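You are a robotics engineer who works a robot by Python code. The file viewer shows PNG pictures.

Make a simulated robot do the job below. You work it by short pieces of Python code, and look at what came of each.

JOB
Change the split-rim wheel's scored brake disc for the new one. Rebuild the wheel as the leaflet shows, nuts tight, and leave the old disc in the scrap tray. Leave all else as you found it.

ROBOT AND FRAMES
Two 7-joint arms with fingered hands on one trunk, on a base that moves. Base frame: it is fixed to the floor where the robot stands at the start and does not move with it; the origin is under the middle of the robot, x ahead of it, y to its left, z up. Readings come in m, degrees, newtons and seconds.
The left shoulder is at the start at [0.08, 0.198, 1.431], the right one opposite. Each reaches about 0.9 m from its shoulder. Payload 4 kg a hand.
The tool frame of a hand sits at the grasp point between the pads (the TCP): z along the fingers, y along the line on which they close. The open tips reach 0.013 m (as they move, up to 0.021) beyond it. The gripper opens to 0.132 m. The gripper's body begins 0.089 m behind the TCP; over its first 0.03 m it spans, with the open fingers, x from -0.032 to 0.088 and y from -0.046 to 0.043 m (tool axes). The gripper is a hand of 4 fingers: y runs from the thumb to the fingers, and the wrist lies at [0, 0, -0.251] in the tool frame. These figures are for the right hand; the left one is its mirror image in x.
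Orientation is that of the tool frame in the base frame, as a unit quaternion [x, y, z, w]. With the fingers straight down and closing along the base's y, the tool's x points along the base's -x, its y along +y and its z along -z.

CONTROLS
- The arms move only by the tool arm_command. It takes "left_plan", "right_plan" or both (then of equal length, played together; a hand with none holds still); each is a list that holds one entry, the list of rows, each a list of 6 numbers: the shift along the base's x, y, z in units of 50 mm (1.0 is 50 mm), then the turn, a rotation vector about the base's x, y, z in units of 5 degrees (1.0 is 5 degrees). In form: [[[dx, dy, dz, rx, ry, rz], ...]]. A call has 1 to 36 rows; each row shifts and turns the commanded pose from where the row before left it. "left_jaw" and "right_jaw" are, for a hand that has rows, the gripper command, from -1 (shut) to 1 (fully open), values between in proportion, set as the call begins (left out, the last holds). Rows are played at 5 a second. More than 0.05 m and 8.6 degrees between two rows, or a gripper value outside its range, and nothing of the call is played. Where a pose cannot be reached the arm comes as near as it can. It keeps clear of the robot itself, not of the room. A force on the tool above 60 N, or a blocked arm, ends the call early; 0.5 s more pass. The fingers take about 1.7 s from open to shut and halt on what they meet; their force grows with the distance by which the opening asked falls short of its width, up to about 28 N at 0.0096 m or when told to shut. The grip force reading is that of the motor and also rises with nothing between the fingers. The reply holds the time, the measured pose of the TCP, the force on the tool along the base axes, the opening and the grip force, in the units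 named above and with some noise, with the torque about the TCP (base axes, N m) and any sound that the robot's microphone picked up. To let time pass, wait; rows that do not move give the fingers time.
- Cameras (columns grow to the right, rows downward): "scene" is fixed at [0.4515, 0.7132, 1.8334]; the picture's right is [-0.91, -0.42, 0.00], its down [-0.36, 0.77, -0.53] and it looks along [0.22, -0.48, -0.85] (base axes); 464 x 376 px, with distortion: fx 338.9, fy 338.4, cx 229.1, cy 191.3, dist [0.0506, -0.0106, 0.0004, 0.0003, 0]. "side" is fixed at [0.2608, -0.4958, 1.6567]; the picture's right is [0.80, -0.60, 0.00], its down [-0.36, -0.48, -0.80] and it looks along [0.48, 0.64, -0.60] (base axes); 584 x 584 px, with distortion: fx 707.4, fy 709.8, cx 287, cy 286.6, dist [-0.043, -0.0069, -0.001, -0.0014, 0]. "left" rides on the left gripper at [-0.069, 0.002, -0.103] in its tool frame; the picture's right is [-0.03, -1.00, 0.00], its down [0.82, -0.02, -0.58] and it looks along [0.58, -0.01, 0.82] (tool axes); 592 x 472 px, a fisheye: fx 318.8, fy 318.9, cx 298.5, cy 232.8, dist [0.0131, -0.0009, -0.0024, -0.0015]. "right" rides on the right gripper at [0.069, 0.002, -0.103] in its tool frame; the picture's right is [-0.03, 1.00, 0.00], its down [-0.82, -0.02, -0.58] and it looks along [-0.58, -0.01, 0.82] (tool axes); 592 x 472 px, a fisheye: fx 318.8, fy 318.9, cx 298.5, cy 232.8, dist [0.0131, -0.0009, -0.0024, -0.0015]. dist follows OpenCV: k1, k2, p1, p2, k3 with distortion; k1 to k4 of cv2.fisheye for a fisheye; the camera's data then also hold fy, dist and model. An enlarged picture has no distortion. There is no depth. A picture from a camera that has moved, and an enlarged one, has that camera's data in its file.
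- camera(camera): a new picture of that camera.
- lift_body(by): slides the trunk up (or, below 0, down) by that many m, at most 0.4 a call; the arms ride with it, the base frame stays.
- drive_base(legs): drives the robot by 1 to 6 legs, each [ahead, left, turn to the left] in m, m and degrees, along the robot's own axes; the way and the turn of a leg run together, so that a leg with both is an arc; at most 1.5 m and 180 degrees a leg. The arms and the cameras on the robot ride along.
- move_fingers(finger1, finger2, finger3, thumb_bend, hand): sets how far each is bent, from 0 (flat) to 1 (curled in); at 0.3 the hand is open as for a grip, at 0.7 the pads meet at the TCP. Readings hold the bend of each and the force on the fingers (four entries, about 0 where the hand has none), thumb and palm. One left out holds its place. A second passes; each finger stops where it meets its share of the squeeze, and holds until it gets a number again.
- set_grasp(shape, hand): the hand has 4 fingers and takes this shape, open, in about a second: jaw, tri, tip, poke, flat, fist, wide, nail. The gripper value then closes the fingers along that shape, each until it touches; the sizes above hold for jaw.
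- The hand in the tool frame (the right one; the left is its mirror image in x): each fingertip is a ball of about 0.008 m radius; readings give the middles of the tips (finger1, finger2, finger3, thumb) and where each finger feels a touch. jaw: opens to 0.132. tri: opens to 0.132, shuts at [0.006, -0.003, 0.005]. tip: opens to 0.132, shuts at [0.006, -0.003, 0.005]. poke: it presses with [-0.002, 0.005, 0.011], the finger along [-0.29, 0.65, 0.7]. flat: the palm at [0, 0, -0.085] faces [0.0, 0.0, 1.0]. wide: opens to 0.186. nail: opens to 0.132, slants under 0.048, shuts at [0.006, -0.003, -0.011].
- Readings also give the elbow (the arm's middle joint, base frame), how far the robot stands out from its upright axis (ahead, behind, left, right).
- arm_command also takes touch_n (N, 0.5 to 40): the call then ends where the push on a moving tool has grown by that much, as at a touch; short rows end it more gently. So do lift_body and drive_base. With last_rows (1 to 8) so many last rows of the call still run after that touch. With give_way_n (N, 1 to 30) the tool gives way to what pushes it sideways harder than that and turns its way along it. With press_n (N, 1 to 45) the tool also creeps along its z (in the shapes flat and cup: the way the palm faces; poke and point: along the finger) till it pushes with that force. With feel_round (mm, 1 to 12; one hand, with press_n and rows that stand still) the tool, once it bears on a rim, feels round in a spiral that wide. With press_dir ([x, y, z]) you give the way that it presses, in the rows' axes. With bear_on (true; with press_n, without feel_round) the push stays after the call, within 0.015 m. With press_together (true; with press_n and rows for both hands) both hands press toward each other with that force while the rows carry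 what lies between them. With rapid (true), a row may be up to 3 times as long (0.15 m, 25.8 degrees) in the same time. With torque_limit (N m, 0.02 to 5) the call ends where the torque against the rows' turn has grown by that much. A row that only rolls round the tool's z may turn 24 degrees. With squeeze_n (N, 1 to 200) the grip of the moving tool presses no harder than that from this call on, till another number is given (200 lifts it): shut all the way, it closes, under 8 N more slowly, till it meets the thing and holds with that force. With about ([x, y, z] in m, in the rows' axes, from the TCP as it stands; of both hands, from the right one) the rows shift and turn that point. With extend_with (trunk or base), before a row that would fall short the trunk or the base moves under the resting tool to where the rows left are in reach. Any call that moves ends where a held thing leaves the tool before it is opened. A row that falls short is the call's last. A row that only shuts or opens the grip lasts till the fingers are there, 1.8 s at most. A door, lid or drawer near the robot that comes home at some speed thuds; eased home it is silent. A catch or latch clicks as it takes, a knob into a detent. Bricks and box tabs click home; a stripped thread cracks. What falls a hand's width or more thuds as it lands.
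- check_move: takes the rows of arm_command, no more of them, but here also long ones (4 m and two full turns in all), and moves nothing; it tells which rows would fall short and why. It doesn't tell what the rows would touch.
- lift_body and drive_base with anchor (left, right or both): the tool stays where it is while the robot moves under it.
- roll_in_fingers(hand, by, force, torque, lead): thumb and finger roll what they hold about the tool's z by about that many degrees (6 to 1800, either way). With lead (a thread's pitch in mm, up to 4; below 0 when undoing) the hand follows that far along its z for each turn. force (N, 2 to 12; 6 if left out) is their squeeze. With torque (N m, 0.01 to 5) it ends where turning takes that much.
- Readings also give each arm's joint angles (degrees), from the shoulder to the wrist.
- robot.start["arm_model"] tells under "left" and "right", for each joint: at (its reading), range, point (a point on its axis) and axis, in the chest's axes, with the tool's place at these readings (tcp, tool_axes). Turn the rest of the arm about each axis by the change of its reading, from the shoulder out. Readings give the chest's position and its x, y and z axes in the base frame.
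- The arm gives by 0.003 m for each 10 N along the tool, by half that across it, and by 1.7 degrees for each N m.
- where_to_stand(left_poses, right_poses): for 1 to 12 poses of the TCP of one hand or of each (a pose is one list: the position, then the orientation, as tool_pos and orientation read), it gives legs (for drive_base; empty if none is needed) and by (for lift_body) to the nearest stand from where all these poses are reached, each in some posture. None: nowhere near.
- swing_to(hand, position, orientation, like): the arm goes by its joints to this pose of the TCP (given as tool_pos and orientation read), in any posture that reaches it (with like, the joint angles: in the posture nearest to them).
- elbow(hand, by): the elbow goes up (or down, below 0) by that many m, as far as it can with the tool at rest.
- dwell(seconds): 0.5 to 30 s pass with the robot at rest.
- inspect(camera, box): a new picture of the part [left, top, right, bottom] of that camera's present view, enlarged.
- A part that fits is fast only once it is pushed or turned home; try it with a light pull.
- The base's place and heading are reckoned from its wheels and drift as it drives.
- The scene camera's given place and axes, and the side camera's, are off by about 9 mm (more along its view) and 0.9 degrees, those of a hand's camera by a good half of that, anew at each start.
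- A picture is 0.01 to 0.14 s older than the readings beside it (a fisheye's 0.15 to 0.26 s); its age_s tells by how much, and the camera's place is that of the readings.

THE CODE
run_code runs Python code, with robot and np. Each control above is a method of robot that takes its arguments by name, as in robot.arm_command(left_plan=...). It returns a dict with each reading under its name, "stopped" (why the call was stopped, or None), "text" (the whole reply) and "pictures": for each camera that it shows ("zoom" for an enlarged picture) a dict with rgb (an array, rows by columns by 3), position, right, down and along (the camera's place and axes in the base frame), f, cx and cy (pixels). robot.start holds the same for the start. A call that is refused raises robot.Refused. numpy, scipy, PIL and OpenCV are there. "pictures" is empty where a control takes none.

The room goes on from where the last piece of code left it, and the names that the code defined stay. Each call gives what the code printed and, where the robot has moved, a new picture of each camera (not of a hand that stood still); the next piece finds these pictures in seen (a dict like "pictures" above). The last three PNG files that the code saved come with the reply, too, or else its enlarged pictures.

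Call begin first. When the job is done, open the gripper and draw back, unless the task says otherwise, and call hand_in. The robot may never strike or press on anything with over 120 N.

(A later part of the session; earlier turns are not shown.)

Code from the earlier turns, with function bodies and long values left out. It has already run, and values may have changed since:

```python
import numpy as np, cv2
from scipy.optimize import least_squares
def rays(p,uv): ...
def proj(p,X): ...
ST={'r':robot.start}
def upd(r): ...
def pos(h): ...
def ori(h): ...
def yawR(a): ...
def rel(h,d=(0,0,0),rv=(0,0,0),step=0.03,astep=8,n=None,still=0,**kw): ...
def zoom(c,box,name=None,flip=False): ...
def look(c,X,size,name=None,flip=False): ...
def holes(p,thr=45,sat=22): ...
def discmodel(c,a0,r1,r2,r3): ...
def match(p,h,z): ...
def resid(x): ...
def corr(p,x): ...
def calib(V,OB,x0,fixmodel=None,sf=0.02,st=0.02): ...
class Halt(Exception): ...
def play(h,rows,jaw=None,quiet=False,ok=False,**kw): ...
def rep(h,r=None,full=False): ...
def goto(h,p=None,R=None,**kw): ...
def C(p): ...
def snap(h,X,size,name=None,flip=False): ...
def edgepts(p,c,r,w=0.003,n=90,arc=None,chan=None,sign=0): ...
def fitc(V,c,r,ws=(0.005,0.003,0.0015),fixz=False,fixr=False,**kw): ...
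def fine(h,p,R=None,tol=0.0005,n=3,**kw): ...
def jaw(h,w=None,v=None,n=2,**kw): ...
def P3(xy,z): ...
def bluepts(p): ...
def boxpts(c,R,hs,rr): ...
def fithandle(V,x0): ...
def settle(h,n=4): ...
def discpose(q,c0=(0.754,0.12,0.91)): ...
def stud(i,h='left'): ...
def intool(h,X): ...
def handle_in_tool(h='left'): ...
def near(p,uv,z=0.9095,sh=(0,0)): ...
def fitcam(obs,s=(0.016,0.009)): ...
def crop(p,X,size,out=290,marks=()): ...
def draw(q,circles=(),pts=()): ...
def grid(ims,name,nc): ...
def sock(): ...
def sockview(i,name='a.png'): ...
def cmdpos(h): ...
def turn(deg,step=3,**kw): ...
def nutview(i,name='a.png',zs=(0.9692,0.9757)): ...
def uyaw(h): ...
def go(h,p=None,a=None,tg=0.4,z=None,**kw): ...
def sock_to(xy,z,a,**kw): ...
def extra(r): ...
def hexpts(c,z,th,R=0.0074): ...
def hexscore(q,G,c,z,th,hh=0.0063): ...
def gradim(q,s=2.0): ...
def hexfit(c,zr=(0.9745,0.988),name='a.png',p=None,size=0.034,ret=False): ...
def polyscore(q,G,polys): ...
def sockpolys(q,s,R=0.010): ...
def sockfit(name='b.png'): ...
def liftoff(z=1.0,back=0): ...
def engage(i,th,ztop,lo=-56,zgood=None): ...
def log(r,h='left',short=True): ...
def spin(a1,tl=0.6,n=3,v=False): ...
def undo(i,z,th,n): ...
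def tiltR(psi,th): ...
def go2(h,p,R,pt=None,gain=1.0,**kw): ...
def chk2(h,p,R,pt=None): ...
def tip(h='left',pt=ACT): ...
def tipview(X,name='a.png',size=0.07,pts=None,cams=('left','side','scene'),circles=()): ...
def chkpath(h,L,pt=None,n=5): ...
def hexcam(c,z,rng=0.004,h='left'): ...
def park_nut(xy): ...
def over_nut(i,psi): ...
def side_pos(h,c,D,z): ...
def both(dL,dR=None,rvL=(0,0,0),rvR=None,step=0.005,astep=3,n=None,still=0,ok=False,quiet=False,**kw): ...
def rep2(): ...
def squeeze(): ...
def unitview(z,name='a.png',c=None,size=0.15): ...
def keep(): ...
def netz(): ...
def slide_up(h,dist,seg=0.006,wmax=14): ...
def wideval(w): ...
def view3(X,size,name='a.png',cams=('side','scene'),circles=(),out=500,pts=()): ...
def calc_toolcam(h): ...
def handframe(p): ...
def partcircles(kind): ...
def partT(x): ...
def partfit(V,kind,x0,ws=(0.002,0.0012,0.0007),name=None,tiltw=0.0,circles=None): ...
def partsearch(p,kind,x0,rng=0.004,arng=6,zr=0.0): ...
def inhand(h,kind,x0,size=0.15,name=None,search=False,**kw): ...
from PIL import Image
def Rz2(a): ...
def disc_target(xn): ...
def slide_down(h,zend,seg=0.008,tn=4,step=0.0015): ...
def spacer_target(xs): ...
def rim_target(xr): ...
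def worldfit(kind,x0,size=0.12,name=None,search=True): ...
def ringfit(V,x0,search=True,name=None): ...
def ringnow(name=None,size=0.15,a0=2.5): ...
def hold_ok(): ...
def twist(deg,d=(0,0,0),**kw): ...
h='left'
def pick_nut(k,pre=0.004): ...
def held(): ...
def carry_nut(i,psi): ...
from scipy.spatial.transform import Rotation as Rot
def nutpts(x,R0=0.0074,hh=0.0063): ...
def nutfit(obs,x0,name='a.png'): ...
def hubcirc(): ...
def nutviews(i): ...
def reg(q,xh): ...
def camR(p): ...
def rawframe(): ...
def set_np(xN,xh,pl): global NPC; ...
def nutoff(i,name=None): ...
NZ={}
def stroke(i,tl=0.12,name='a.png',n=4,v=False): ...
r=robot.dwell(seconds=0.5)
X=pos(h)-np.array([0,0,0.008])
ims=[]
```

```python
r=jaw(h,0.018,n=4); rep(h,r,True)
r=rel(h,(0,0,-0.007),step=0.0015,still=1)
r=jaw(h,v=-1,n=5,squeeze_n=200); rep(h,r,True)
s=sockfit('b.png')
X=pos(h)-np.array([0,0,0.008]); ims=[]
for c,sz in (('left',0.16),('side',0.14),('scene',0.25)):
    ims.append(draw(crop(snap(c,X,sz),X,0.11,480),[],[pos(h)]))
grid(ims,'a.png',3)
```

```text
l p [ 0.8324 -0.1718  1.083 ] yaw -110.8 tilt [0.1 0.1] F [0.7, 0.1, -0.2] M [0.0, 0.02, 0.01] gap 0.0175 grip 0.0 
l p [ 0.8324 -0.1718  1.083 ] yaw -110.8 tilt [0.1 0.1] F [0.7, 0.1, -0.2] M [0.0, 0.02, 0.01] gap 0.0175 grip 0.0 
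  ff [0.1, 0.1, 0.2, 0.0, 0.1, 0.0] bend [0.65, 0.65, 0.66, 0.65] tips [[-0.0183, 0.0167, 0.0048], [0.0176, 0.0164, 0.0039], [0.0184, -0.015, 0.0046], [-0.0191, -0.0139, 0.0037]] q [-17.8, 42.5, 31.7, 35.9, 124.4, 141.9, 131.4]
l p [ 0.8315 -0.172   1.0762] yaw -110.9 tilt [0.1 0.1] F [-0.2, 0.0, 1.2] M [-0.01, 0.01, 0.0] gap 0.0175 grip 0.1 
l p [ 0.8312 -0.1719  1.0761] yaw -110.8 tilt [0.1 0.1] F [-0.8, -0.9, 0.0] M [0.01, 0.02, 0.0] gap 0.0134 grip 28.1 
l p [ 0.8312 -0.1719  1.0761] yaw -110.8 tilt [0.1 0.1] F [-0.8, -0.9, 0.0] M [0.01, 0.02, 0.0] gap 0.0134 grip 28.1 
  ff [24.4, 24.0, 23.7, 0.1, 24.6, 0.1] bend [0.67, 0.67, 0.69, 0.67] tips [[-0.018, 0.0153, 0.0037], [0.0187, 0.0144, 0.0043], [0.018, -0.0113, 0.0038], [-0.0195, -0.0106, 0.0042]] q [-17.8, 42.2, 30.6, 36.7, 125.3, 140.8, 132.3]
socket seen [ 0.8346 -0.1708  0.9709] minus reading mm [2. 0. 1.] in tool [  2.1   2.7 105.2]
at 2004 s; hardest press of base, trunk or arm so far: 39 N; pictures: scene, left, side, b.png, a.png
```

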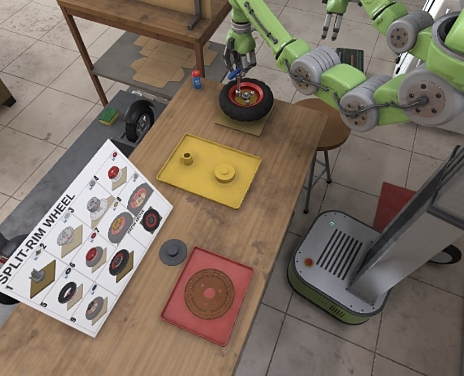

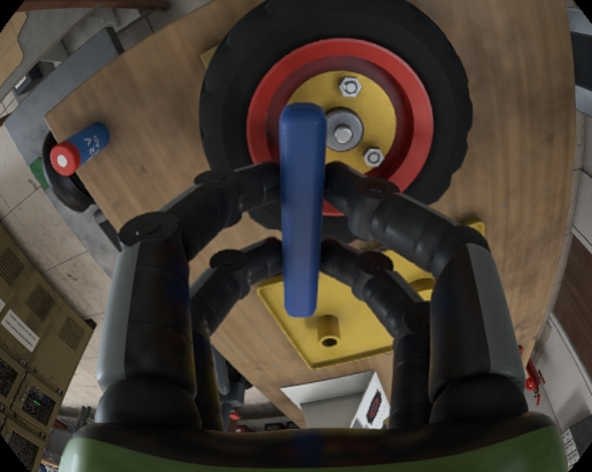

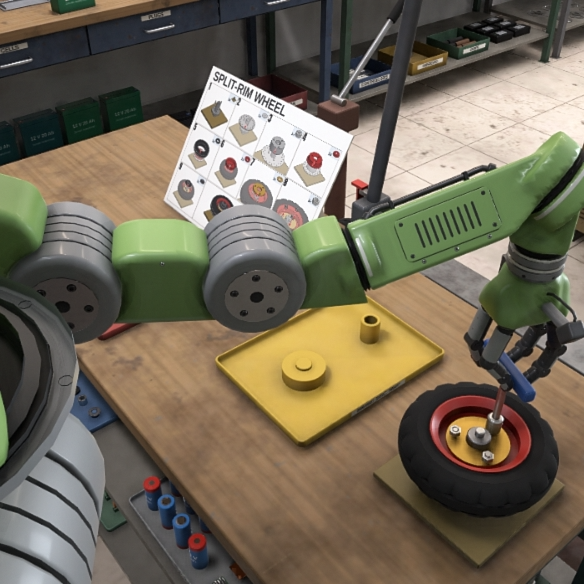

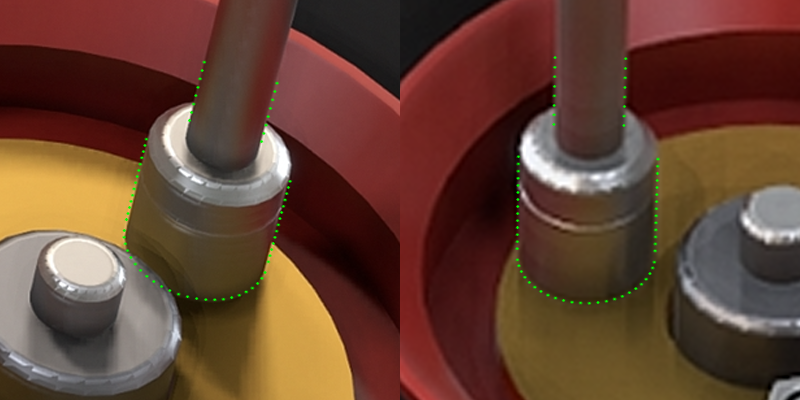

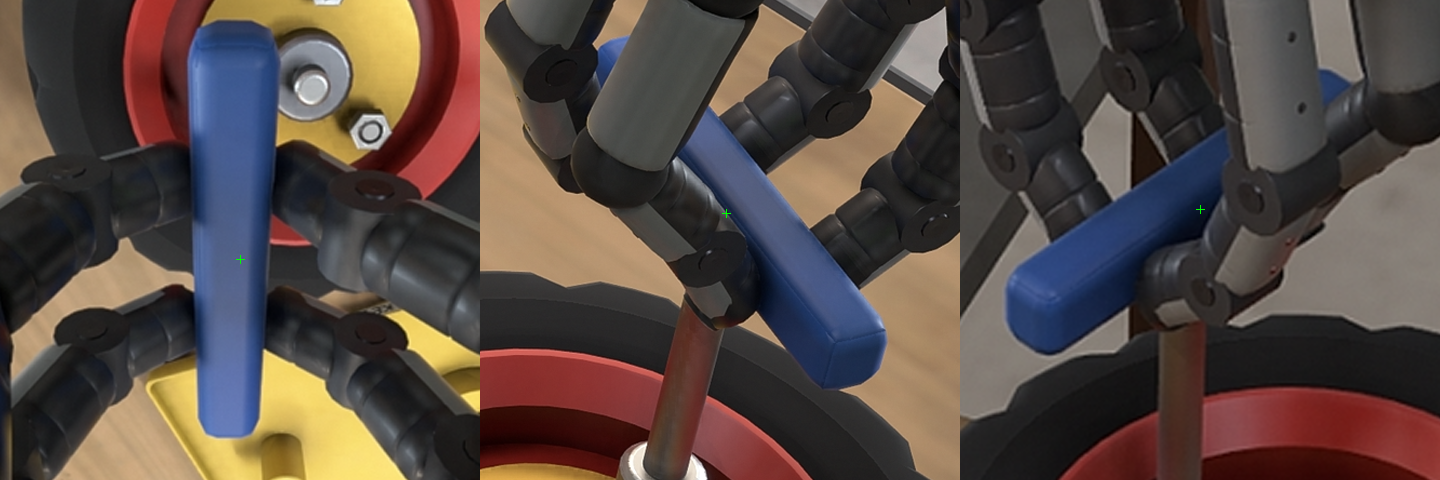

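```python
SOCK=np.array([0.0011,0.0017,0.1056])
rel(h,(0,0,0.0006),quiet=True)
spin(-56,tl=0.12,n=4,v=True); liftoff(1.003,back=3); NZ[0]=hexfit(stud(0),zr=(0.9735,0.983),name='a.png')
def stroke(i,tl=0.12,name='a.png',n=4,v=False):
    z,th=NZ[i]; a=223+(th+30-223)%60
    rel('left',(0,0,0),(0,0,a-uyaw('left')),astep=14,quiet=True)
    sock_to(stud(i),1.003,a,step=0.006,still=2,quiet=True)
    s=sockfit(None)
    if s[2]-sock()[2]<-0.003: raise Halt('wrench slipped')
    if not engage(i,th,z,lo=223): raise Halt('no engage')
    rel('left',(0,0,0.0006),quiet=True)
    try: spin(-56,tl=tl,n=n,v=v)
    except Halt as e:
        print('halt',e); log(ST['r'])
        if 'torque' not in str(e): raise
        return True
    liftoff(1.003,back=3); NZ[i]=hexfit(stud(i),zr=(0.9735,0.983),name=name); return False
for i in (0,1,1):
    z0=NZ[i][0]
    if stroke(i,name='abc'[i]+'.png'): raise Halt('snug early')
    if not 0.0006<z0-NZ[i][0]<0.0016: raise Halt('odd advance')
print(NZ)
```

```text
yaw 173 z 0.9701 F [0.2, -0.5, 0.0] M [-0.05, -0.04, 0.01] 
   yaw 96 z 0.9724 F [0.0, -0.9, -3.0] M [-0.01, -0.07, 0.04] 
   yaw 20 z 0.9708 F [0.0, -0.2, -1.2] M [-0.03, 0.0, 0.0] 
   yaw -56 z 0.9700 F [0.4, -0.7, -1.6] M [-0.03, -0.06, 0.01] 
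nut top z 0.9781 corner angle 39 score 13.8 lat 0.0
socket seen [ 0.835  -0.1707  1.    ] minus reading mm [-0.3  0.  -4.6] in tool [  1.    1.4 110.2]
Traceback (most recent call last):
  File "code174", line 20, in <module>
    if stroke(i,name='abc'[i]+'.png'): raise Halt('snug early')
       ~~~~~~^^^^^^^^^^^^^^^^^^^^^^^^
  File "code174", line 9, in stroke
    if s[2]-sock()[2]<-0.003: raise Halt('wrench slipped')
                              ^^^^^^^^^^^^^^^^^^^^^^^^^^^^
Halt: wrench slipped
at 2024 s; hardest press of base, trunk or arm so far: 39 N; pictures: scene, left, side, a.png
```

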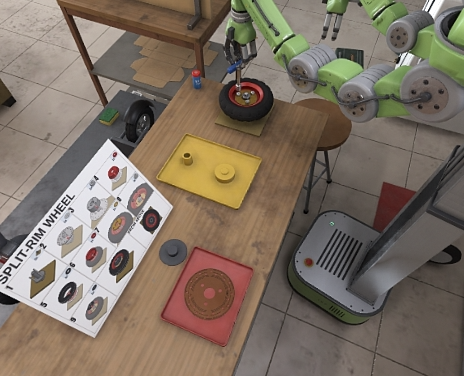

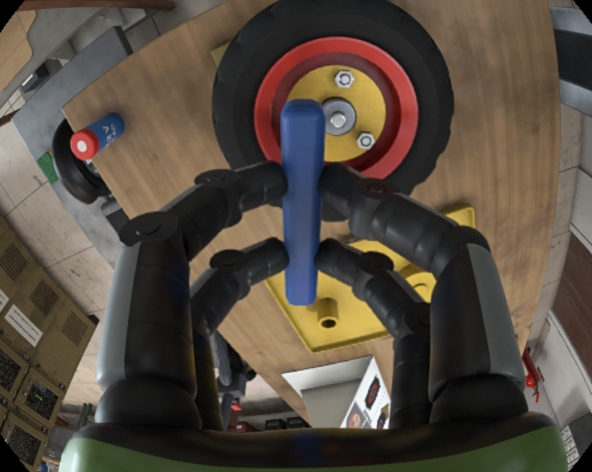

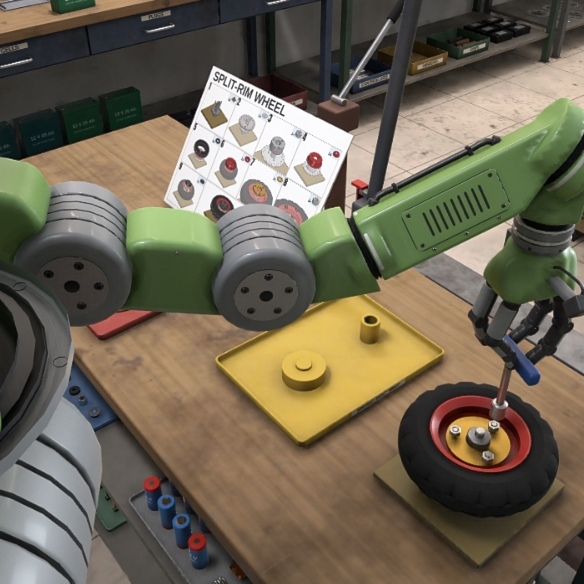

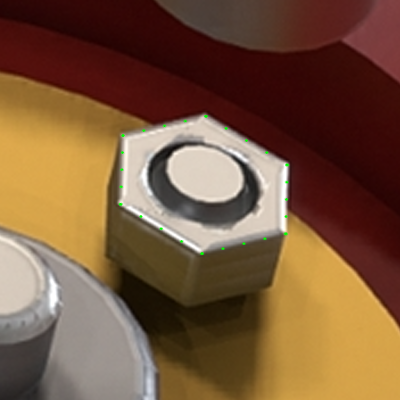

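```python
rep(h,None,True)
SOCK=np.array([0.0011,0.0014,0.1107])
M_=[]
for a in (249,160,70,160,249):
    sock_to(stud(0),1.003,a,step=0.01,still=3,quiet=True)
    s=sockfit(None); M_.append((a,s.copy(),pos(h).copy(),ori(h)))
A=[];b=[]
for a,s,p,R in M_:
    A.append(np.c_[R.as_matrix()[:2,:2],np.eye(2)]); b.append((s-p-R.apply([0,0,0.1107]))[:2])
sol=np.linalg.lstsq(np.vstack(A),np.concatenate(b),rcond=None)[0]; print('tool xy, bias mm',sol*1000, 'z',[round(float(p[2]-s[2]),4) for a,s,p,R in M_])
rep(h,None,True)
snap('left',pos(h),0.16,'a.png');
```

```text
l p [ 0.8329 -0.1712  1.1102] yaw -110.8 tilt [0.3 0. ] F [-0.4, 0.7, -1.6] M [0.01, -0.05, 0.0] gap 0.0138 grip 27.7 
  ff [25.1, 25.6, 25.6, 0.1, 24.9, 0.0] bend [0.67, 0.67, 0.69, 0.67] tips [[-0.0183, 0.0145, 0.0042], [0.0187, 0.0144, 0.0043], [0.018, -0.0113, 0.0038], [-0.0189, -0.0111, 0.0038]] q [-17.8, 48.0, 17.8, 50.2, 113.3, 155.5, 120.2]
socket seen [ 0.8353 -0.1712  1.0017] minus reading mm [ 1.3  0.  -1.3] in tool [  1.6   2.6 112. ]
socket seen [ 0.8336 -0.1695  1.0014] minus reading mm [-1.   0.7 -1.6] in tool [ -0.1   1.1 112.3]
socket seen [ 0.8349 -0.1685  1.0017] minus reading mm [ 1.   2.4 -1. ] in tool [ -1.5   1.3 111.7]
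socket seen [ 0.8338 -0.1702  1.0018] minus reading mm [-1.3  0.6 -0.4] in tool [ -0.3   1.3 111.1]
socket seen [ 0.8346 -0.1712  1.0017] minus reading mm [ 0.3  0.3 -1. ] in tool [  1.5   1.6 111.7]
tool xy, bias mm [-0.076   2.0609  0.5589  1.1544] z [0.112, 0.1123, 0.1117, 0.1111, 0.1117]
l p [ 0.8329 -0.1721  1.1134] yaw -110.8 tilt [-0.2  0. ] F [0.4, -0.4, -1.4] M [-0.02, 0.01, 0.02] gap 0.0138 grip 28.3 
  ff [24.5, 26.2, 25.5, 0.0, 25.1, 0.1] bend [0.67, 0.67, 0.69, 0.67] tips [[-0.0183, 0.0145, 0.0042], [0.0187, 0.0144, 0.0043], [0.018, -0.0113, 0.0038], [-0.0179, -0.0108, 0.0043]] q [-17.7, 49.6, 14.7, 52.0, 111.7, 157.6, 118.4]
at 2039 s; hardest press of base, trunk or arm so far: 39 N; pictures: scene, left, side, a.png
```

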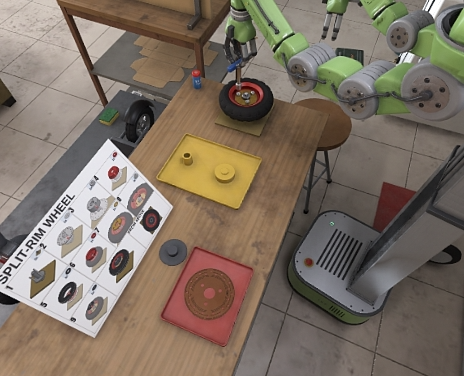

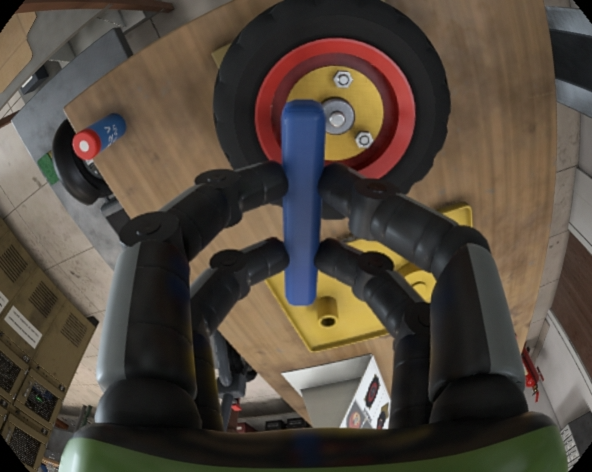

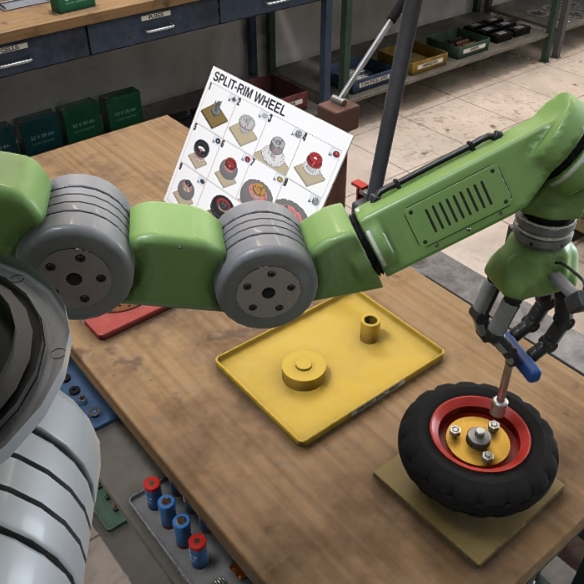

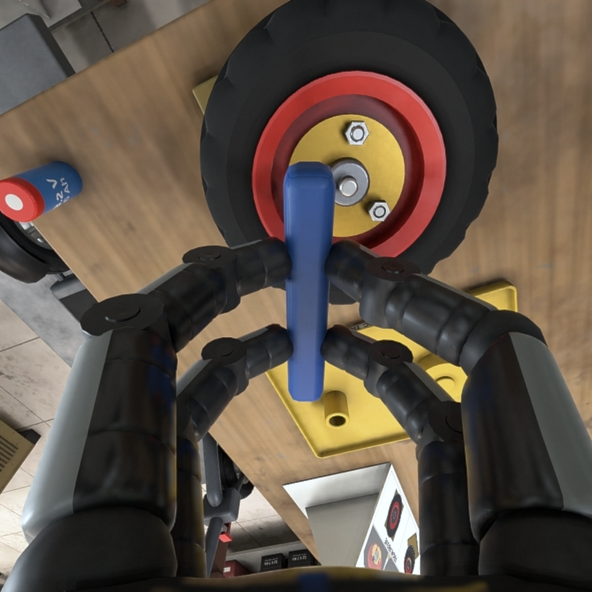

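```python
SOCK=np.array([0.0002,0.0020,0.1117])
for i in (0,1,1):
    z0=NZ[i][0]
    if stroke(i,name='abc'[i]+'.png'): raise Halt('snug early')
    if not 0.0006<z0-NZ[i][0]<0.0016: raise Halt('odd advance')
print(NZ); rep(h,None,True)
```

```text
socket seen [ 0.8346 -0.1698  1.0018] minus reading mm [0.  1.4 0. ] in tool [  1.5   1.5 111.7]
socket seen [ 0.8357 -0.1704  0.986 ] minus reading mm [ 0.7  1.7 -0.4] in tool [  2.    2.  112.1]
socket seen [ 0.8352 -0.1708  0.9843] minus reading mm [ 1.   1.  -0.3] in tool [  1.5   2.6 112. ]
down to 0.9707 (nut top 0.9781) at yaw 249, err [-0.5 -0.2]
   yaw -56 z 0.9712 F [0.7, 0.5, -1.0] M [0.04, -0.04, -0.01] 
nut top z 0.9770 corner angle 40 score 13.5 lat 0.0
socket seen [ 0.7897 -0.1455  1.0035] minus reading mm [0.7 1.7 0.6] in tool [  2.    2.  111.1]
socket seen [ 0.7893 -0.1452  0.9863] minus reading mm [ 0.   1.  -0.3] in tool [  1.1   1.6 112. ]
socket seen [ 0.7891 -0.1464  0.9849] minus reading mm [ 1.3  0.7 -0.6] in tool [  1.4   2.9 112.3]
down to 0.9717 (nut top 0.9787) at yaw 247, err [-0.4 -0.3]
   yaw -56 z 0.9724 F [2.1, -0.3, -2.8] M [-0.05, -0.1, 0.03] 
nut top z 0.9777 corner angle 38 score 13.0 lat 0.1
socket seen [ 0.7885 -0.1456  1.0026] minus reading mm [-1.3  0.4 -0.4] in tool [  0.1   0.6 112.1]
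socket seen [ 0.7895 -0.1458  0.9863] minus reading mm [-1.   1.   0.3] in tool [  0.8   0.7 111.4]
socket seen [ 0.7895 -0.1465  0.9844] minus reading mm [-1.   1.7 -1.7] in tool [  1.4   0.4 113.4]
socket seen [ 0.7887 -0.1465  0.9834] minus reading mm [ 0.   0.7 -0.4] in tool [  0.8   1.7 112.1]
down to 0.9716 (nut top 0.9777) at yaw 248, err [ 0.1 -0.2]
   yaw -56 z 0.9696 F [1.8, -1.4, -0.4] M [-0.07, -0.11, 0.02] 
nut top z 0.9766 corner angle 38 score 12.9 lat 0.1
{0: (np.float64(0.9769999999999996), np.int64(40)), 1: (np.float64(0.9765999999999997), np.int64(38)), 2: (np.float64(0.9768999999999997), np.int64(40))}
l p [ 0.7853 -0.1472  1.1136] yaw -53.1 tilt [0.4 0.1] F [0.6, -0.4, -1.5] M [-0.04, -0.01, -0.01] gap 0.0134 grip 28.0 
  ff [24.7, 26.0, 25.2, 0.0, 25.5, 0.0] bend [0.67, 0.67, 0.69, 0.67] tips [[-0.0184, 0.0144, 0.0043], [0.0187, 0.0144, 0.0043], [0.018, -0.0113, 0.0038], [-0.0189, -0.0112, 0.0045]] q [-18.0, 24.5, 73.9, 10.2, 126.7, 138.7, -168.3]
at 2110 s; hardest press of base, trunk or arm so far: 39 N; pictures: scene, left, side, a.png, b.png
```

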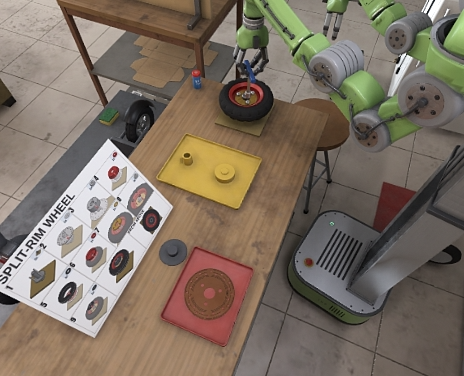

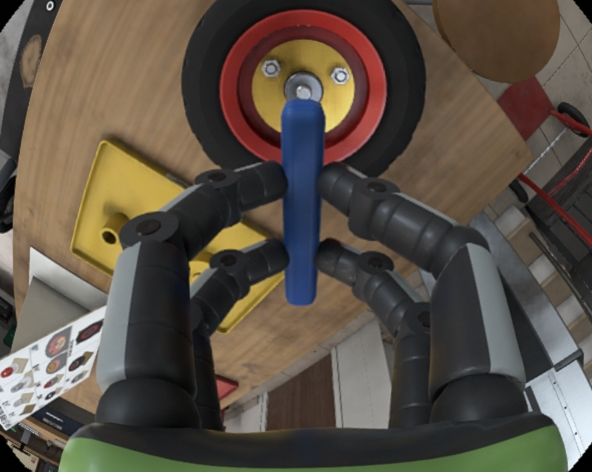

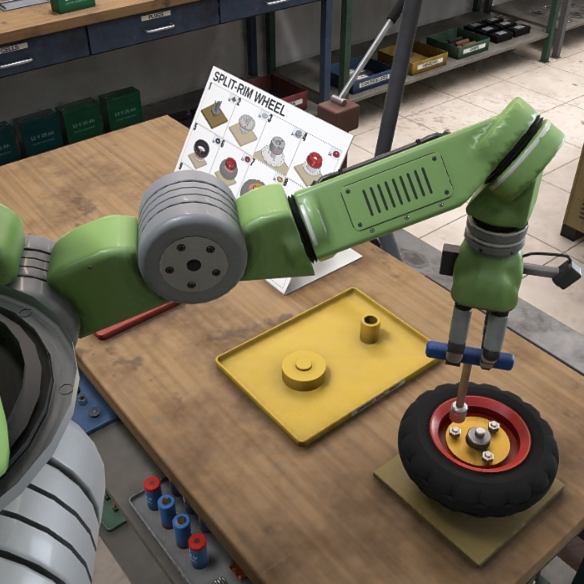

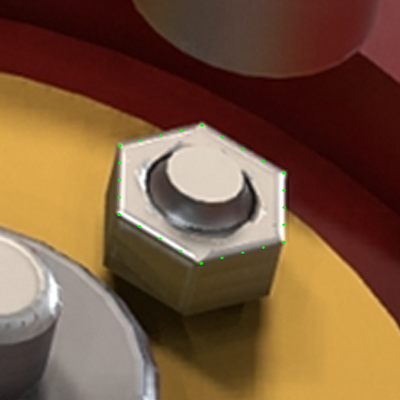

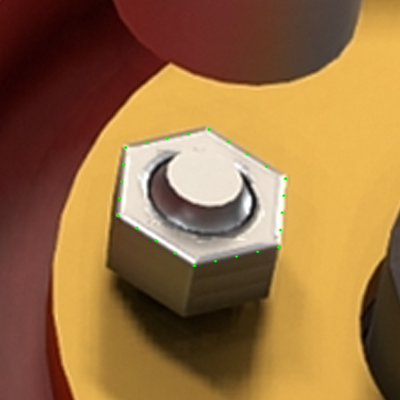

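```python
for i in (1,2,0):
    z0=NZ[i][0]
    if stroke(i,name='abc'[i]+'.png',n=5,v=True): raise Halt('snug early')
    if not 0.0006<z0-NZ[i][0]<0.0016: raise Halt('odd advance')
print(NZ)
```

```text
> heard: thud
  > stopped in row 22 (left hand): the held thing left the tool; the commanded pose is now the measured one
l p [ 0.7857 -0.1474  1.1149] yaw -121.7 tilt [-0.4 -0.1] F [0.7, 0.7, 0.4] M [0.02, -0.03, 0.02] gap 0.0003 grip 0.1 STOP
  ff [0.1, 0.0, 0.0, 0.0, 0.0, 0.0] bend [0.7, 0.69, 0.71, 0.7] tips [[-0.018, 0.0094, 0.0049], [0.0183, 0.009, 0.0053], [0.0187, -0.0068, 0.0049], [-0.0181, -0.0069, 0.0045]] q [-17.7, 23.8, 57.1, 32.8, 117.8, 150.7, 113.6]
Traceback (most recent call last):
  File "code177", line 3, in <module>
    if stroke(i,name='abc'[i]+'.png',n=5,v=True): raise Halt('snug early')
       ~~~~~~^^^^^^^^^^^^^^^^^^^^^^^^^^^^^^^^^^^
  File "code174", line 6, in stroke
    rel('left',(0,0,0),(0,0,a-uyaw('left')),astep=14,quiet=True)
    ~~~^^^^^^^^^^^^^^^^^^^^^^^^^^^^^^^^^^^^^^^^^^^^^^^^^^^^^^^^^
  File "code24", line 10, in play
    if bad: rep(h,r,True); raise Halt(str(r['stopped']))
                           ^^^^^^^^^^^^^^^^^^^^^^^^^^^^^
Halt: stopped in row 22 (left hand): the held thing left the tool; the commanded pose is now the measured one
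at 2115 s; hardest press of base, trunk or arm so far: 39 N; pictures: scene, left, side
```

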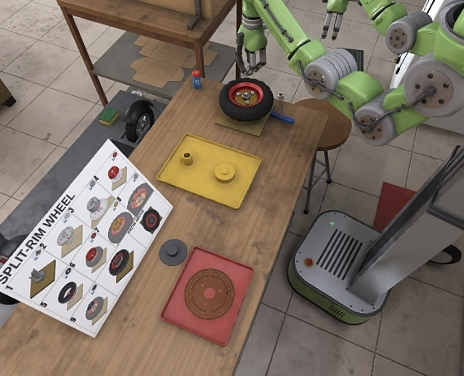

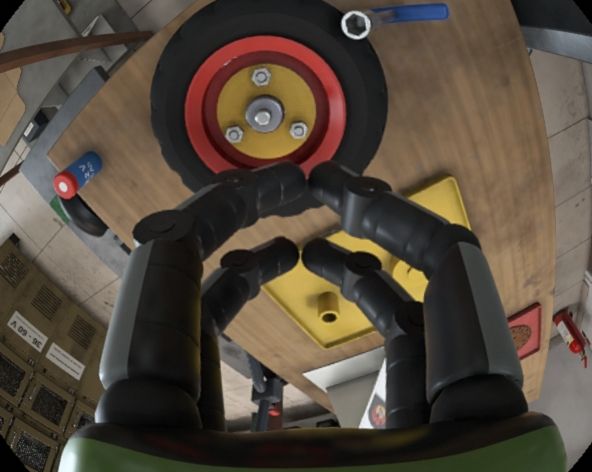

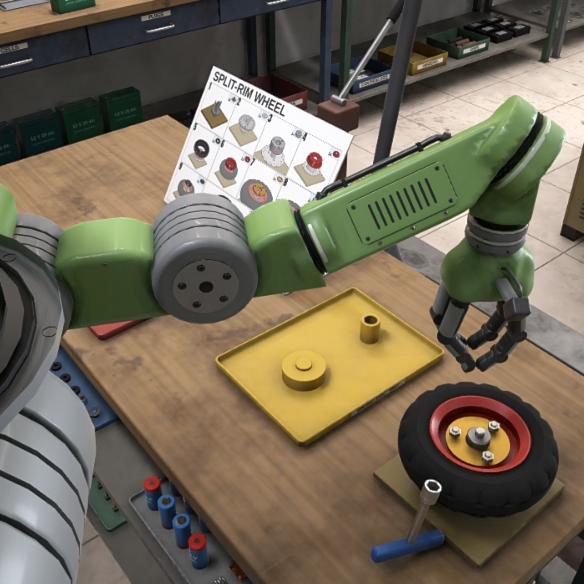

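```python
r=robot.dwell(seconds=3); upd(r); print([l for l in r['text'].split('\n') if 'heard' in l])
ps=snap('side',[0.68,-0.19,0.93],0.24,'a.png')
pc=snap('scene',[0.68,-0.19,0.93],0.26)
Image.fromarray(cv2.resize(np.asarray(pc['rgb']),None,fx=2,fy=2,interpolation=cv2.INTER_CUBIC)).save('b.png')
pl=snap('left',[0.68,-0.19,0.93],0.24,'c.png')
```

```text
[]
at 2118 s; hardest press of base, trunk or arm so far: 39 N; pictures: scene, side, a.png, b.png, c.png
```

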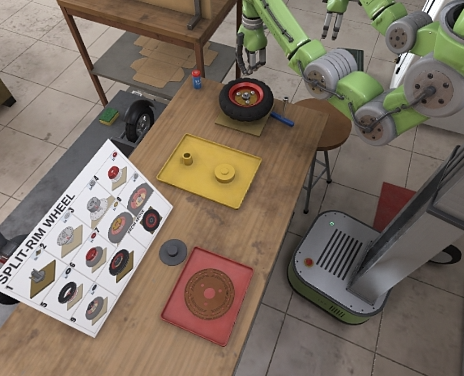

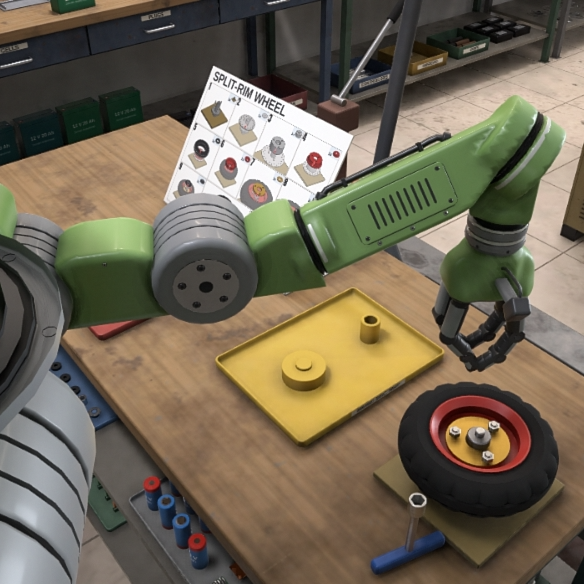

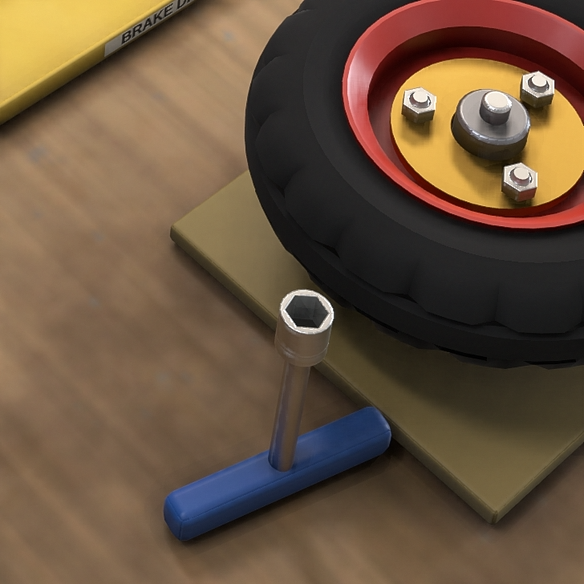

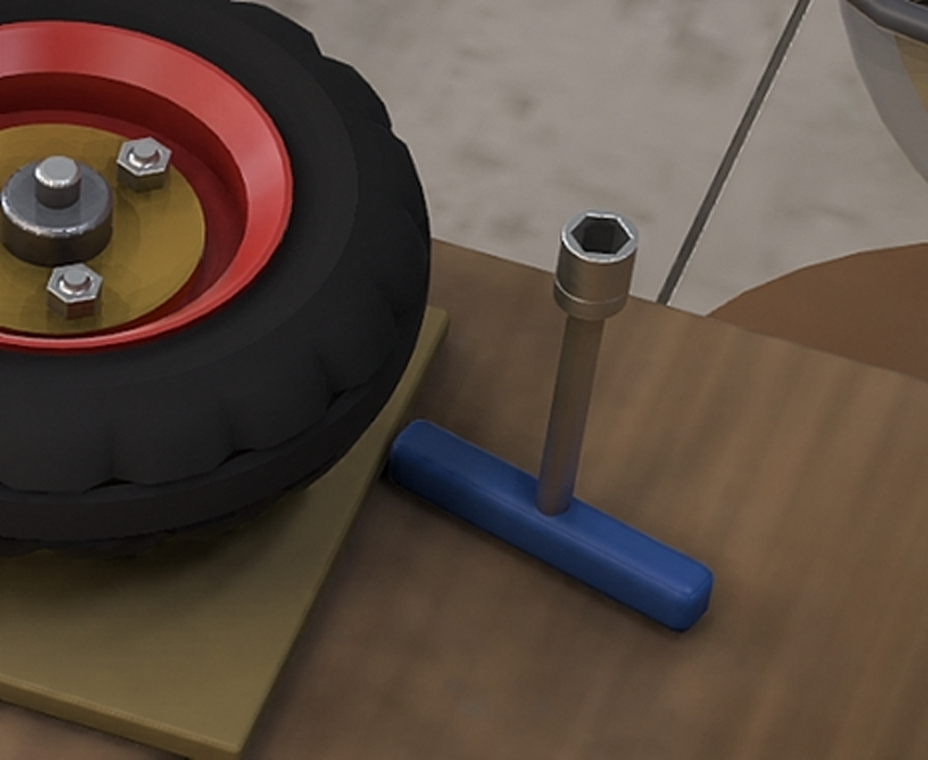

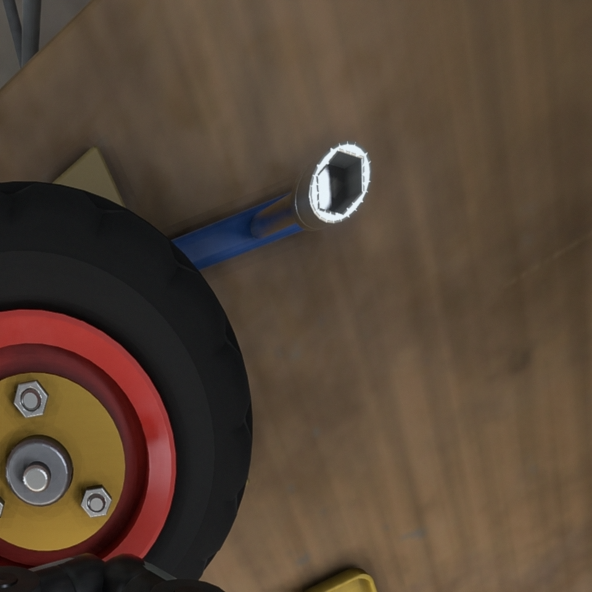

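```python
def tri2(obs):
    A=np.zeros((3,3)); b=np.zeros(3)
    for p,uv in obs:
        d=rays(p,np.array([uv],float))[0]; d=d/np.linalg.norm(d); M=np.eye(3)-np.outer(d,d); A+=M; b+=M@p['position']
    X=np.linalg.solve(A,b); return X,[np.round(proj(p,X)[0]-uv,1) for p,uv in obs]
WS,e=tri2([(ps,(307,310)),(pc,(598/2,235/2)),(pl,(340,183))]); print('socket top',WS,e)
WB,e=tri2([(ps,(283,463)),(pc,(554/2,508/2))]); print('shaft base',WB,e)
E1,e=tri2([(ps,(176,500)),(pc,(700/2,580/2))]); print('end1',E1,e)
E2,e=tri2([(ps,(379,414)),(pc,(410/2,430/2))]); print('end2',E2,e)
for j in robot.start['arm_model']['right']['joints'] if 'joints' in robot.start['arm_model']['right'] else []: print(j)
print(robot.start['arm_model']['right'].keys())
```

```text
(*obs)
socket top [ 0.6652 -0.1999  0.9967] [array([-2.8, -1.2]), array([ 0.5, -0.5]), array([-3.1, -1. ])]
shaft base [ 0.6654 -0.2019  0.8973] [array([-1.6,  1.1]), array([-1. , -0.9])]
end1 [ 0.6193 -0.1896  0.9008] [array([-1.3,  0.9]), array([-0.9, -0.7])]
end2 [ 0.711  -0.2105  0.8998] [array([-0.5,  0.3]), array([-0.3, -0.3])]
dict_keys(['at', 'range', 'point', 'axis', 'slides', 'tcp', 'tool_axes'])
at 2118 s; hardest press of base, trunk or arm so far: 39 N; pictures: none, as the robot has not moved
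```

```python
print(robot.start['arm_model']['right']['range'])
r=jaw('left',0.045,n=3)
r=go('left',[0.76,-0.05,1.13],150,step=0.02)
r=go('left',[0.70,0.22,1.10],80,step=0.02,still=1)
def RH(phi,roll=0,pitch=0):
    f=np.radians(phi); z=np.array([np.cos(f),np.sin(f),0]); x=np.array([0,0,1.]); y=np.cross(z,x)
    return Rot.from_rotvec(y*pitch*-1,degrees=True)*Rot.from_matrix(np.stack([x,y,z],1))*Rot.from_euler('z',roll,degrees=True)
W0=np.array([0.6653,-0.2008]); rep('right',None,True)
for phi in (30,45,60):
    z=RH(phi).apply([0,0,1]); P0=P3(W0,0.945)-0.005*z
    pre=[([0.66,-0.45,1.08],yawR(-60)),([0.66,-0.42,1.08],yawR(phi-180)),(P0-0.07*z+[0,0,0.10],RH(phi,0,45)),(P0-0.07*z+[0,0,0.04],RH(phi)),(P0-0.05*z,RH(phi)),(P0,RH(phi))]
    print(phi, RH(phi,0,45).apply([0,0,1]).round(2), chkpath('right',pre,n=3))
    for sg in (1,-1):
        L=pre+[([0.62,-0.15,1.0],RH(phi)),([0.62,-0.15,1.0],RH(phi,90*sg)),([0.62,-0.15,1.0],RH(phi,180*sg))]
        print('   ',sg,chkpath('right',L,n=3))
```

```text
[[-107.0, 107.0], [-66.0, 124.0], [-26.0, 95.0], [2.0, 147.0], [-164.0, 164.0], [-164.0, 164.0], [-172.0, 172.0]]
l p [ 0.7856 -0.1474  1.1149] yaw -121.7 tilt [-0.4 -0.1] F [0.5, 0.8, 0.8] M [0.04, 0.04, -0.03] gap 0.045 grip 0.1 
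l p [ 0.7587 -0.0489  1.1293] yaw 149.7 tilt [-0.1  0.3] F [-0.1, 0.4, -0.5] M [0.05, -0.03, 0.01] gap 0.045 grip 0.0 
l p [0.7009 0.2194 1.0995] yaw 79.9 tilt [-0.  -0.2] F [-0.3, -0.2, 0.1] M [0.0, 0.01, -0.01] gap 0.045 grip 0.0 
r p [ 0.618  -0.5189  1.0649] yaw 9.8 tilt [-0.2  0.1] F [0.1, -1.0, 1.0] M [0.01, 0.0, 0.02] gap 0.0352 grip 0.1 
  ff [0.0, 0.1, 0.0, 0.0, 0.1, 0.0] bend [0.59, 0.6, 0.59, 0.59] tips [[0.0184, 0.0255, 0.0047], [-0.0177, 0.0248, 0.0053], [-0.0176, -0.0247, 0.0045], [0.0174, -0.0248, 0.0049]] q [21.8, -5.4, 72.0, 50.8, 107.2, 162.4, -24.3]
30 [ 0.61  0.35 -0.71] right hand would fall short: row 8, 9, 10, 11, 12, 13, 14, 15, 16, 17, 18 (row 8: joint 7 at its end (1 is at the shoulder); short by 0.006 m and 1.0 degrees; another posture of the arm reaches the last pose; with extend_with the 
    1 right hand would fall short: row 8, 9, 10, 11, 12, 13, 14, 15, 16, 17, 18, 19, 20, 21, 22, 23, 24, 25, 26, 27 (row 8: joint 7 at its end (1 is at the shoulder); short by 0.006 m and 1.0 degrees; another posture of the arm reaches 
    -1 right hand would fall short: row 8, 9, 10, 11, 12, 13, 14, 15, 16, 17, 18, 19, 20, 21, 22, 23, 24, 25, 26, 27 (row 8: joint 7 at its end (1 is at the shoulder); short by 0.006 m and 1.0 degrees; another posture of the arm reaches 
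45 [ 0.5   0.5  -0.71] right hand would fall short: row 9, 10, 11, 12, 13, 14, 15, 16, 17, 18 (row 9: joint 5, 7 at its end (1 is at the shoulder); short by 0.025 m and 7.0 degrees; another posture of the arm reaches the last pose; with extend_with the 
    1 right hand would fall short: row 9, 10, 11, 12, 13, 14, 15, 16, 17, 18, 19, 20, 21, 22, 23, 24, 25, 26, 27 (row 9: joint 5, 7 at its end (1 is at the shoulder); short by 0.025 m and 7.0 degrees; another posture of the arm reaches 
    -1 right hand would fall short: row 9, 10, 11, 12, 13, 14, 15, 16, 17, 18, 19, 20, 21, 22, 23, 24, 25, 26, 27 (row 9: joint 5, 7 at its end (1 is at the shoulder); short by 0.025 m and 7.0 degrees; another posture of the arm reaches 
60 [ 0.35  0.61 -0.71] right hand would fall short: row 9, 10, 11, 12, 13, 14, 15, 16, 17, 18 (row 9: joint 5 at its end (1 is at the shoulder); short by 0.014 m and 4.0 degrees; another posture of the arm reaches the last pose; with extend_with the rob
    1 right hand would fall short: row 9, 10, 11, 12, 13, 14, 15, 16, 17, 18, 19, 20, 21, 22, 23, 24, 25, 26, 27 (row 9: joint 5 at its end (1 is at the shoulder); short by 0.014 m and 4.0 degrees; another posture of the arm reaches the
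    -1 right hand would fall short: row 9, 10, 11, 12, 13, 14, 15, 16, 17, 18, 19, 20, 21, 22, 23, 24, 25, 26, 27 (row 9: joint 5 at its end (1 is at the shoulder); short by 0.014 m and 4.0 degrees; another posture of the arm reaches the
at 2127 s; hardest press of base, trunk or arm so far: 39 N; pictures: scene, left, side
```

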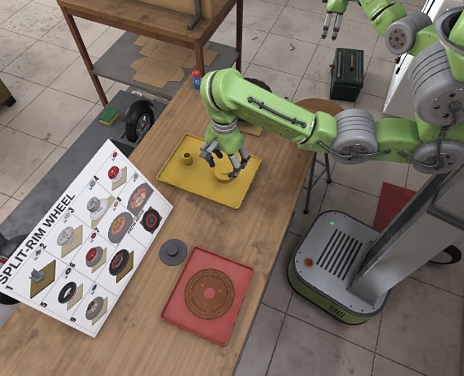

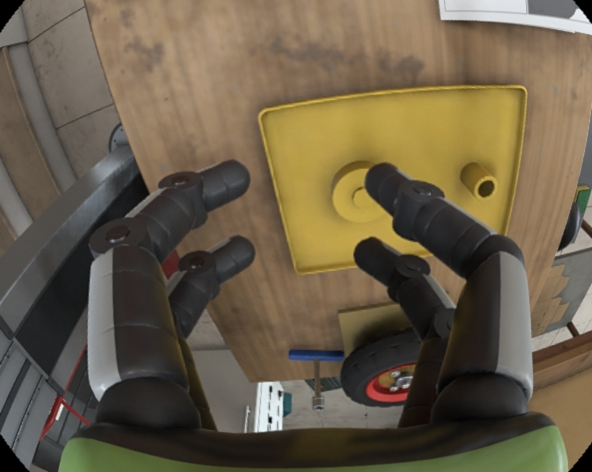

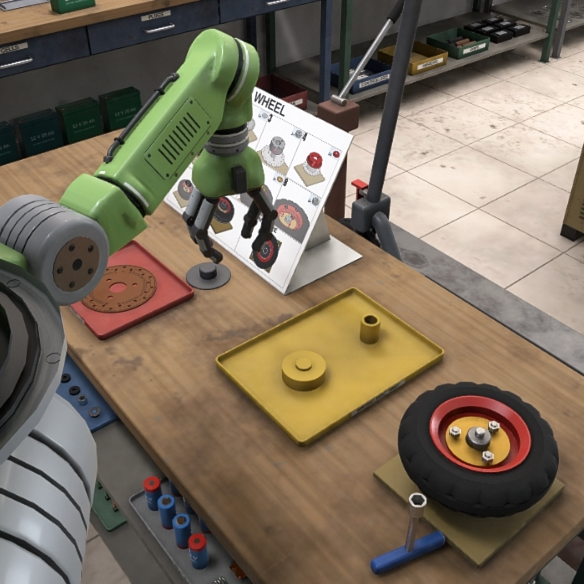

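```python
AM=robot.start['arm_model']
def FK(h,q,r=None,allpts=False):
    m=AM[h]; r=r or ST['r']; R=np.eye(3); t=np.zeros(3); P=[]
    for k in range(7):
        a=np.array(m['axis'][k],float); a/=np.linalg.norm(a); p=np.array(m['point'][k],float)
        P.append(R@p+t)
        Rk=Rot.from_rotvec(a*np.radians(q[k]-m['at'][k])).as_matrix(); t=R@(p-Rk@p)+t; R=R@Rk
    C=np.array(r['chest axes']).T; c=np.array(r['chest position'])
    T=np.array(m['tool_axes']).T
    x=C@(R@np.array(m['tcp'])+t)+c; Rw=C@R@T
    if allpts: return x,Rw,[C@p+c for p in P]
    return x,Rw
for hh in ('left','right'):
    x,Rw,P=FK(hh,ST['r'][hh+'_joint angles'],allpts=True); print(x,pos(hh),(Rot.from_matrix(Rw)*ori(hh).inv()).magnitude()*57.3); print(np.array(P).round(3), ST['r'][hh+'_elbow'])
print(np.array(AM['right']['axis']).round(2), AM['right']['at'])
def IK(h,p,R,q0,w=0.002):
    rg=np.array(AM[h]['range']); Rm=R.as_matrix()
    def f(q):
        x,Rw=FK(h,q); return np.r_[(x-p)*1000,Rot.from_matrix(Rw@Rm.T).as_rotvec(degrees=True)*3,(q-q0)*w]
    s=least_squares(f,np.clip(q0,rg[:,0]+3.1,rg[:,1]-3.1),bounds=(rg[:,0]+3,rg[:,1]-3),max_nfev=60); return s.x,np.linalg.norm(s.fun[:6])
rng=np.random.default_rng(0); rg=np.array(AM['right']['range'])
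for phi in (20,45,70):
    z=RH(phi).apply([0,0,1]); P0=P3(W0,0.945)-0.005*z; sols=[]
    for k in range(14):
        q,e=IK('right',P0,RH(phi),rng.uniform(rg[:,0],rg[:,1]))
        if e<1: sols.append(q)
    print(phi,len(sols))
    for q in sorted(sols,key=lambda q:q[5]): print('   ',q.round(0), 'elbow',FK('right',q,allpts=True)[2][3].round(2))
```

```text
[0.6989 0.2219 1.1004] [0.7009 0.2194 1.0995] 0.10212353466112159
[[0.312 0.102 1.509]
 [0.312 0.102 1.409]
 [0.259 0.086 1.251]
 [0.423 0.137 1.249]
 [0.522 0.168 1.26 ]
 [0.699 0.223 1.352]
 [0.699 0.222 1.282]] [0.4217, 0.1341, 1.2499]
[ 0.6181 -0.5172  1.0656] [ 0.618  -0.5189  1.0649] 0.11789446237045069
[[ 0.245 -0.287  1.509]
 [ 0.245 -0.287  1.409]
 [ 0.231 -0.279  1.242]
 [ 0.374 -0.367  1.209]
 [ 0.462 -0.421  1.221]
 [ 0.619 -0.518  1.317]
 [ 0.619 -0.518  1.247]] [0.3725, -0.3694, 1.2118]
[[ 0.   -0.   -1.  ]
 [-0.36 -0.93 -0.  ]
 [-0.36 -0.93 -0.  ]
 [-0.36 -0.93 -0.  ]
 [ 0.83 -0.32  0.46]
 [ 0.87 -0.04 -0.5 ]
 [ 0.   -0.   -1.  ]] [21.34, -42.72, 86.08, 73.87, 108.92, 160.58, -2.43]
20 2
    [ -9. -49.  62.  44. 158. -45. -50.] elbow [ 0.19 -0.29  1.14]
    [ -9. -23.   1.  91. 142. -33. -38.] elbow [ 0.15 -0.29  1.09]
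45 7
    [ 12. -33.  76.   7. 131. -86. -18.] elbow [ 0.29 -0.31  1.17]
    [ 12. -26.  37.  56. 123. -81.  -2.] elbow [ 0.24 -0.28  1.1 ]
    [  12.  -19.   20.   69. -104.   81.  135.] elbow [ 0.23 -0.28  1.08]
    [  12.  -22.   28.   63. -104.   81.  134.] elbow [ 0.23 -0.28  1.09]
    [  12.  -30.   47.   46. -102.   82.  128.] elbow [ 0.25 -0.29  1.11]
    [  12.  -31.   52.   41. -102.   82.  126.] elbow [ 0.25 -0.29  1.12]
    [  12.  -33.   60.   32. -101.   83.  122.] elbow [ 0.26 -0.29  1.13]
70 7
    [  15.   12.   -4.   62.  127. -116.   19.] elbow [ 0.33 -0.33  1.08]
    [  15.   12.   -4.   62.  127. -116.   19.] elbow [ 0.33 -0.33  1.08]
    [  15.    2.   21.   44.  127. -116.   15.] elbow [ 0.34 -0.33  1.1 ]
    [  15.   -3.   38.   25.  126. -116.    9.] elbow [ 0.35 -0.34  1.13]
    [  15.   -2.   50.    5.  125. -115.    1.] elbow [ 0.38 -0.35  1.16]
    [  15.    8.    4.   57. -130.  116.  120.] elbow [ 0.33 -0.33  1.09]
    [  15.   21.  -22.   71. -130.  116.  121.] elbow [ 0.33 -0.33  1.08]
at 2127 s; hardest press of base, trunk or arm so far: 39 N; pictures: none, as the robot has not moved
```

```python
phi=55; zv=RH(phi).apply([0,0,1]); P0=P3(W0,0.945)-0.005*zv
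qg,e=IK('right',P0,RH(phi),np.array([13,-15,35,45,-112,95,125.])); print(qg.round(0),e)
Ppre=np.array([0.66,-0.36,1.15]); qp,e=IK('right',Ppre,RH(phi),qg); print(qp.round(0),e)
r=go('right',[0.66,-0.50,1.12],0,step=0.02,still=1)
q0=np.array(r['right_joint angles']); print(q0)
for s in np.linspace(0,1,11):
    x,Rw,P=FK('right',q0+(qp-q0)*s,allpts=True); print('%.1f'%s,x.round(3),'z axis',Rw[:,2].round(2),'wrist',P[5].round(2),'elbow',P[3].round(2))
```

```text
[  14.  -18.   37.   47. -115.   96.  126.] 1.436929802466299e-05
[  36.  -17.   54.   62. -132.  125.  145.] 8.24542690716836e-05
r p [ 0.6606 -0.4987  1.12  ] yaw -0.0 tilt [-0.2  0.2] F [-0.4, -0.5, 0.8] M [0.0, 0.01, 0.01] gap 0.0352 grip 0.0 
[ 17.2   1.9  78.   37.  109.  160.6  -8.2]
0.0 [ 0.658 -0.498  1.121] z axis [-0.  0. -1.] wrist [ 0.66 -0.5   1.37] elbow [ 0.4  -0.37  1.27]
0.1 [ 0.587 -0.594  1.122] z axis [-0.25 -0.33 -0.91] wrist [ 0.65 -0.51  1.35] elbow [ 0.4  -0.37  1.25]
0.2 [ 0.506 -0.659  1.165] z axis [-0.53 -0.54 -0.65] wrist [ 0.64 -0.52  1.33] elbow [ 0.39 -0.37  1.24]
0.3 [ 0.437 -0.681  1.239] z axis [-0.76 -0.59 -0.27] wrist [ 0.63 -0.53  1.31] elbow [ 0.38 -0.37  1.23]
0.4 [ 0.396 -0.659  1.324] z axis [-0.87 -0.47  0.15] wrist [ 0.61 -0.54  1.29] elbow [ 0.37 -0.37  1.22]
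0.5 [ 0.393 -0.602  1.398] z axis [-0.82 -0.21  0.53] wrist [ 0.6  -0.55  1.27] elbow [ 0.36 -0.37  1.21]
0.6 [ 0.43  -0.526  1.44 ] z axis [-0.62  0.12  0.78] wrist [ 0.58 -0.56  1.24] elbow [ 0.35 -0.37  1.19]
0.7 [ 0.494 -0.449  1.437] z axis [-0.3   0.45  0.84] wrist [ 0.57 -0.56  1.23] elbow [ 0.34 -0.36  1.18]
0.8 [ 0.567 -0.388  1.385] z axis [0.06 0.7  0.71] wrist [ 0.55 -0.56  1.21] elbow [ 0.32 -0.36  1.17]
0.9 [ 0.629 -0.357  1.29 ] z axis [0.38 0.83 0.41] wrist [ 0.53 -0.57  1.19] elbow [ 0.31 -0.35  1.17]
1.0 [ 0.66  -0.36   1.169] z axis [ 0.57  0.82 -0.  ] wrist [ 0.52 -0.57  1.17] elbow [ 0.3  -0.35  1.16]
at 2128 s; hardest press of base, trunk or arm so far: 39 N; pictures: scene, right, side
```

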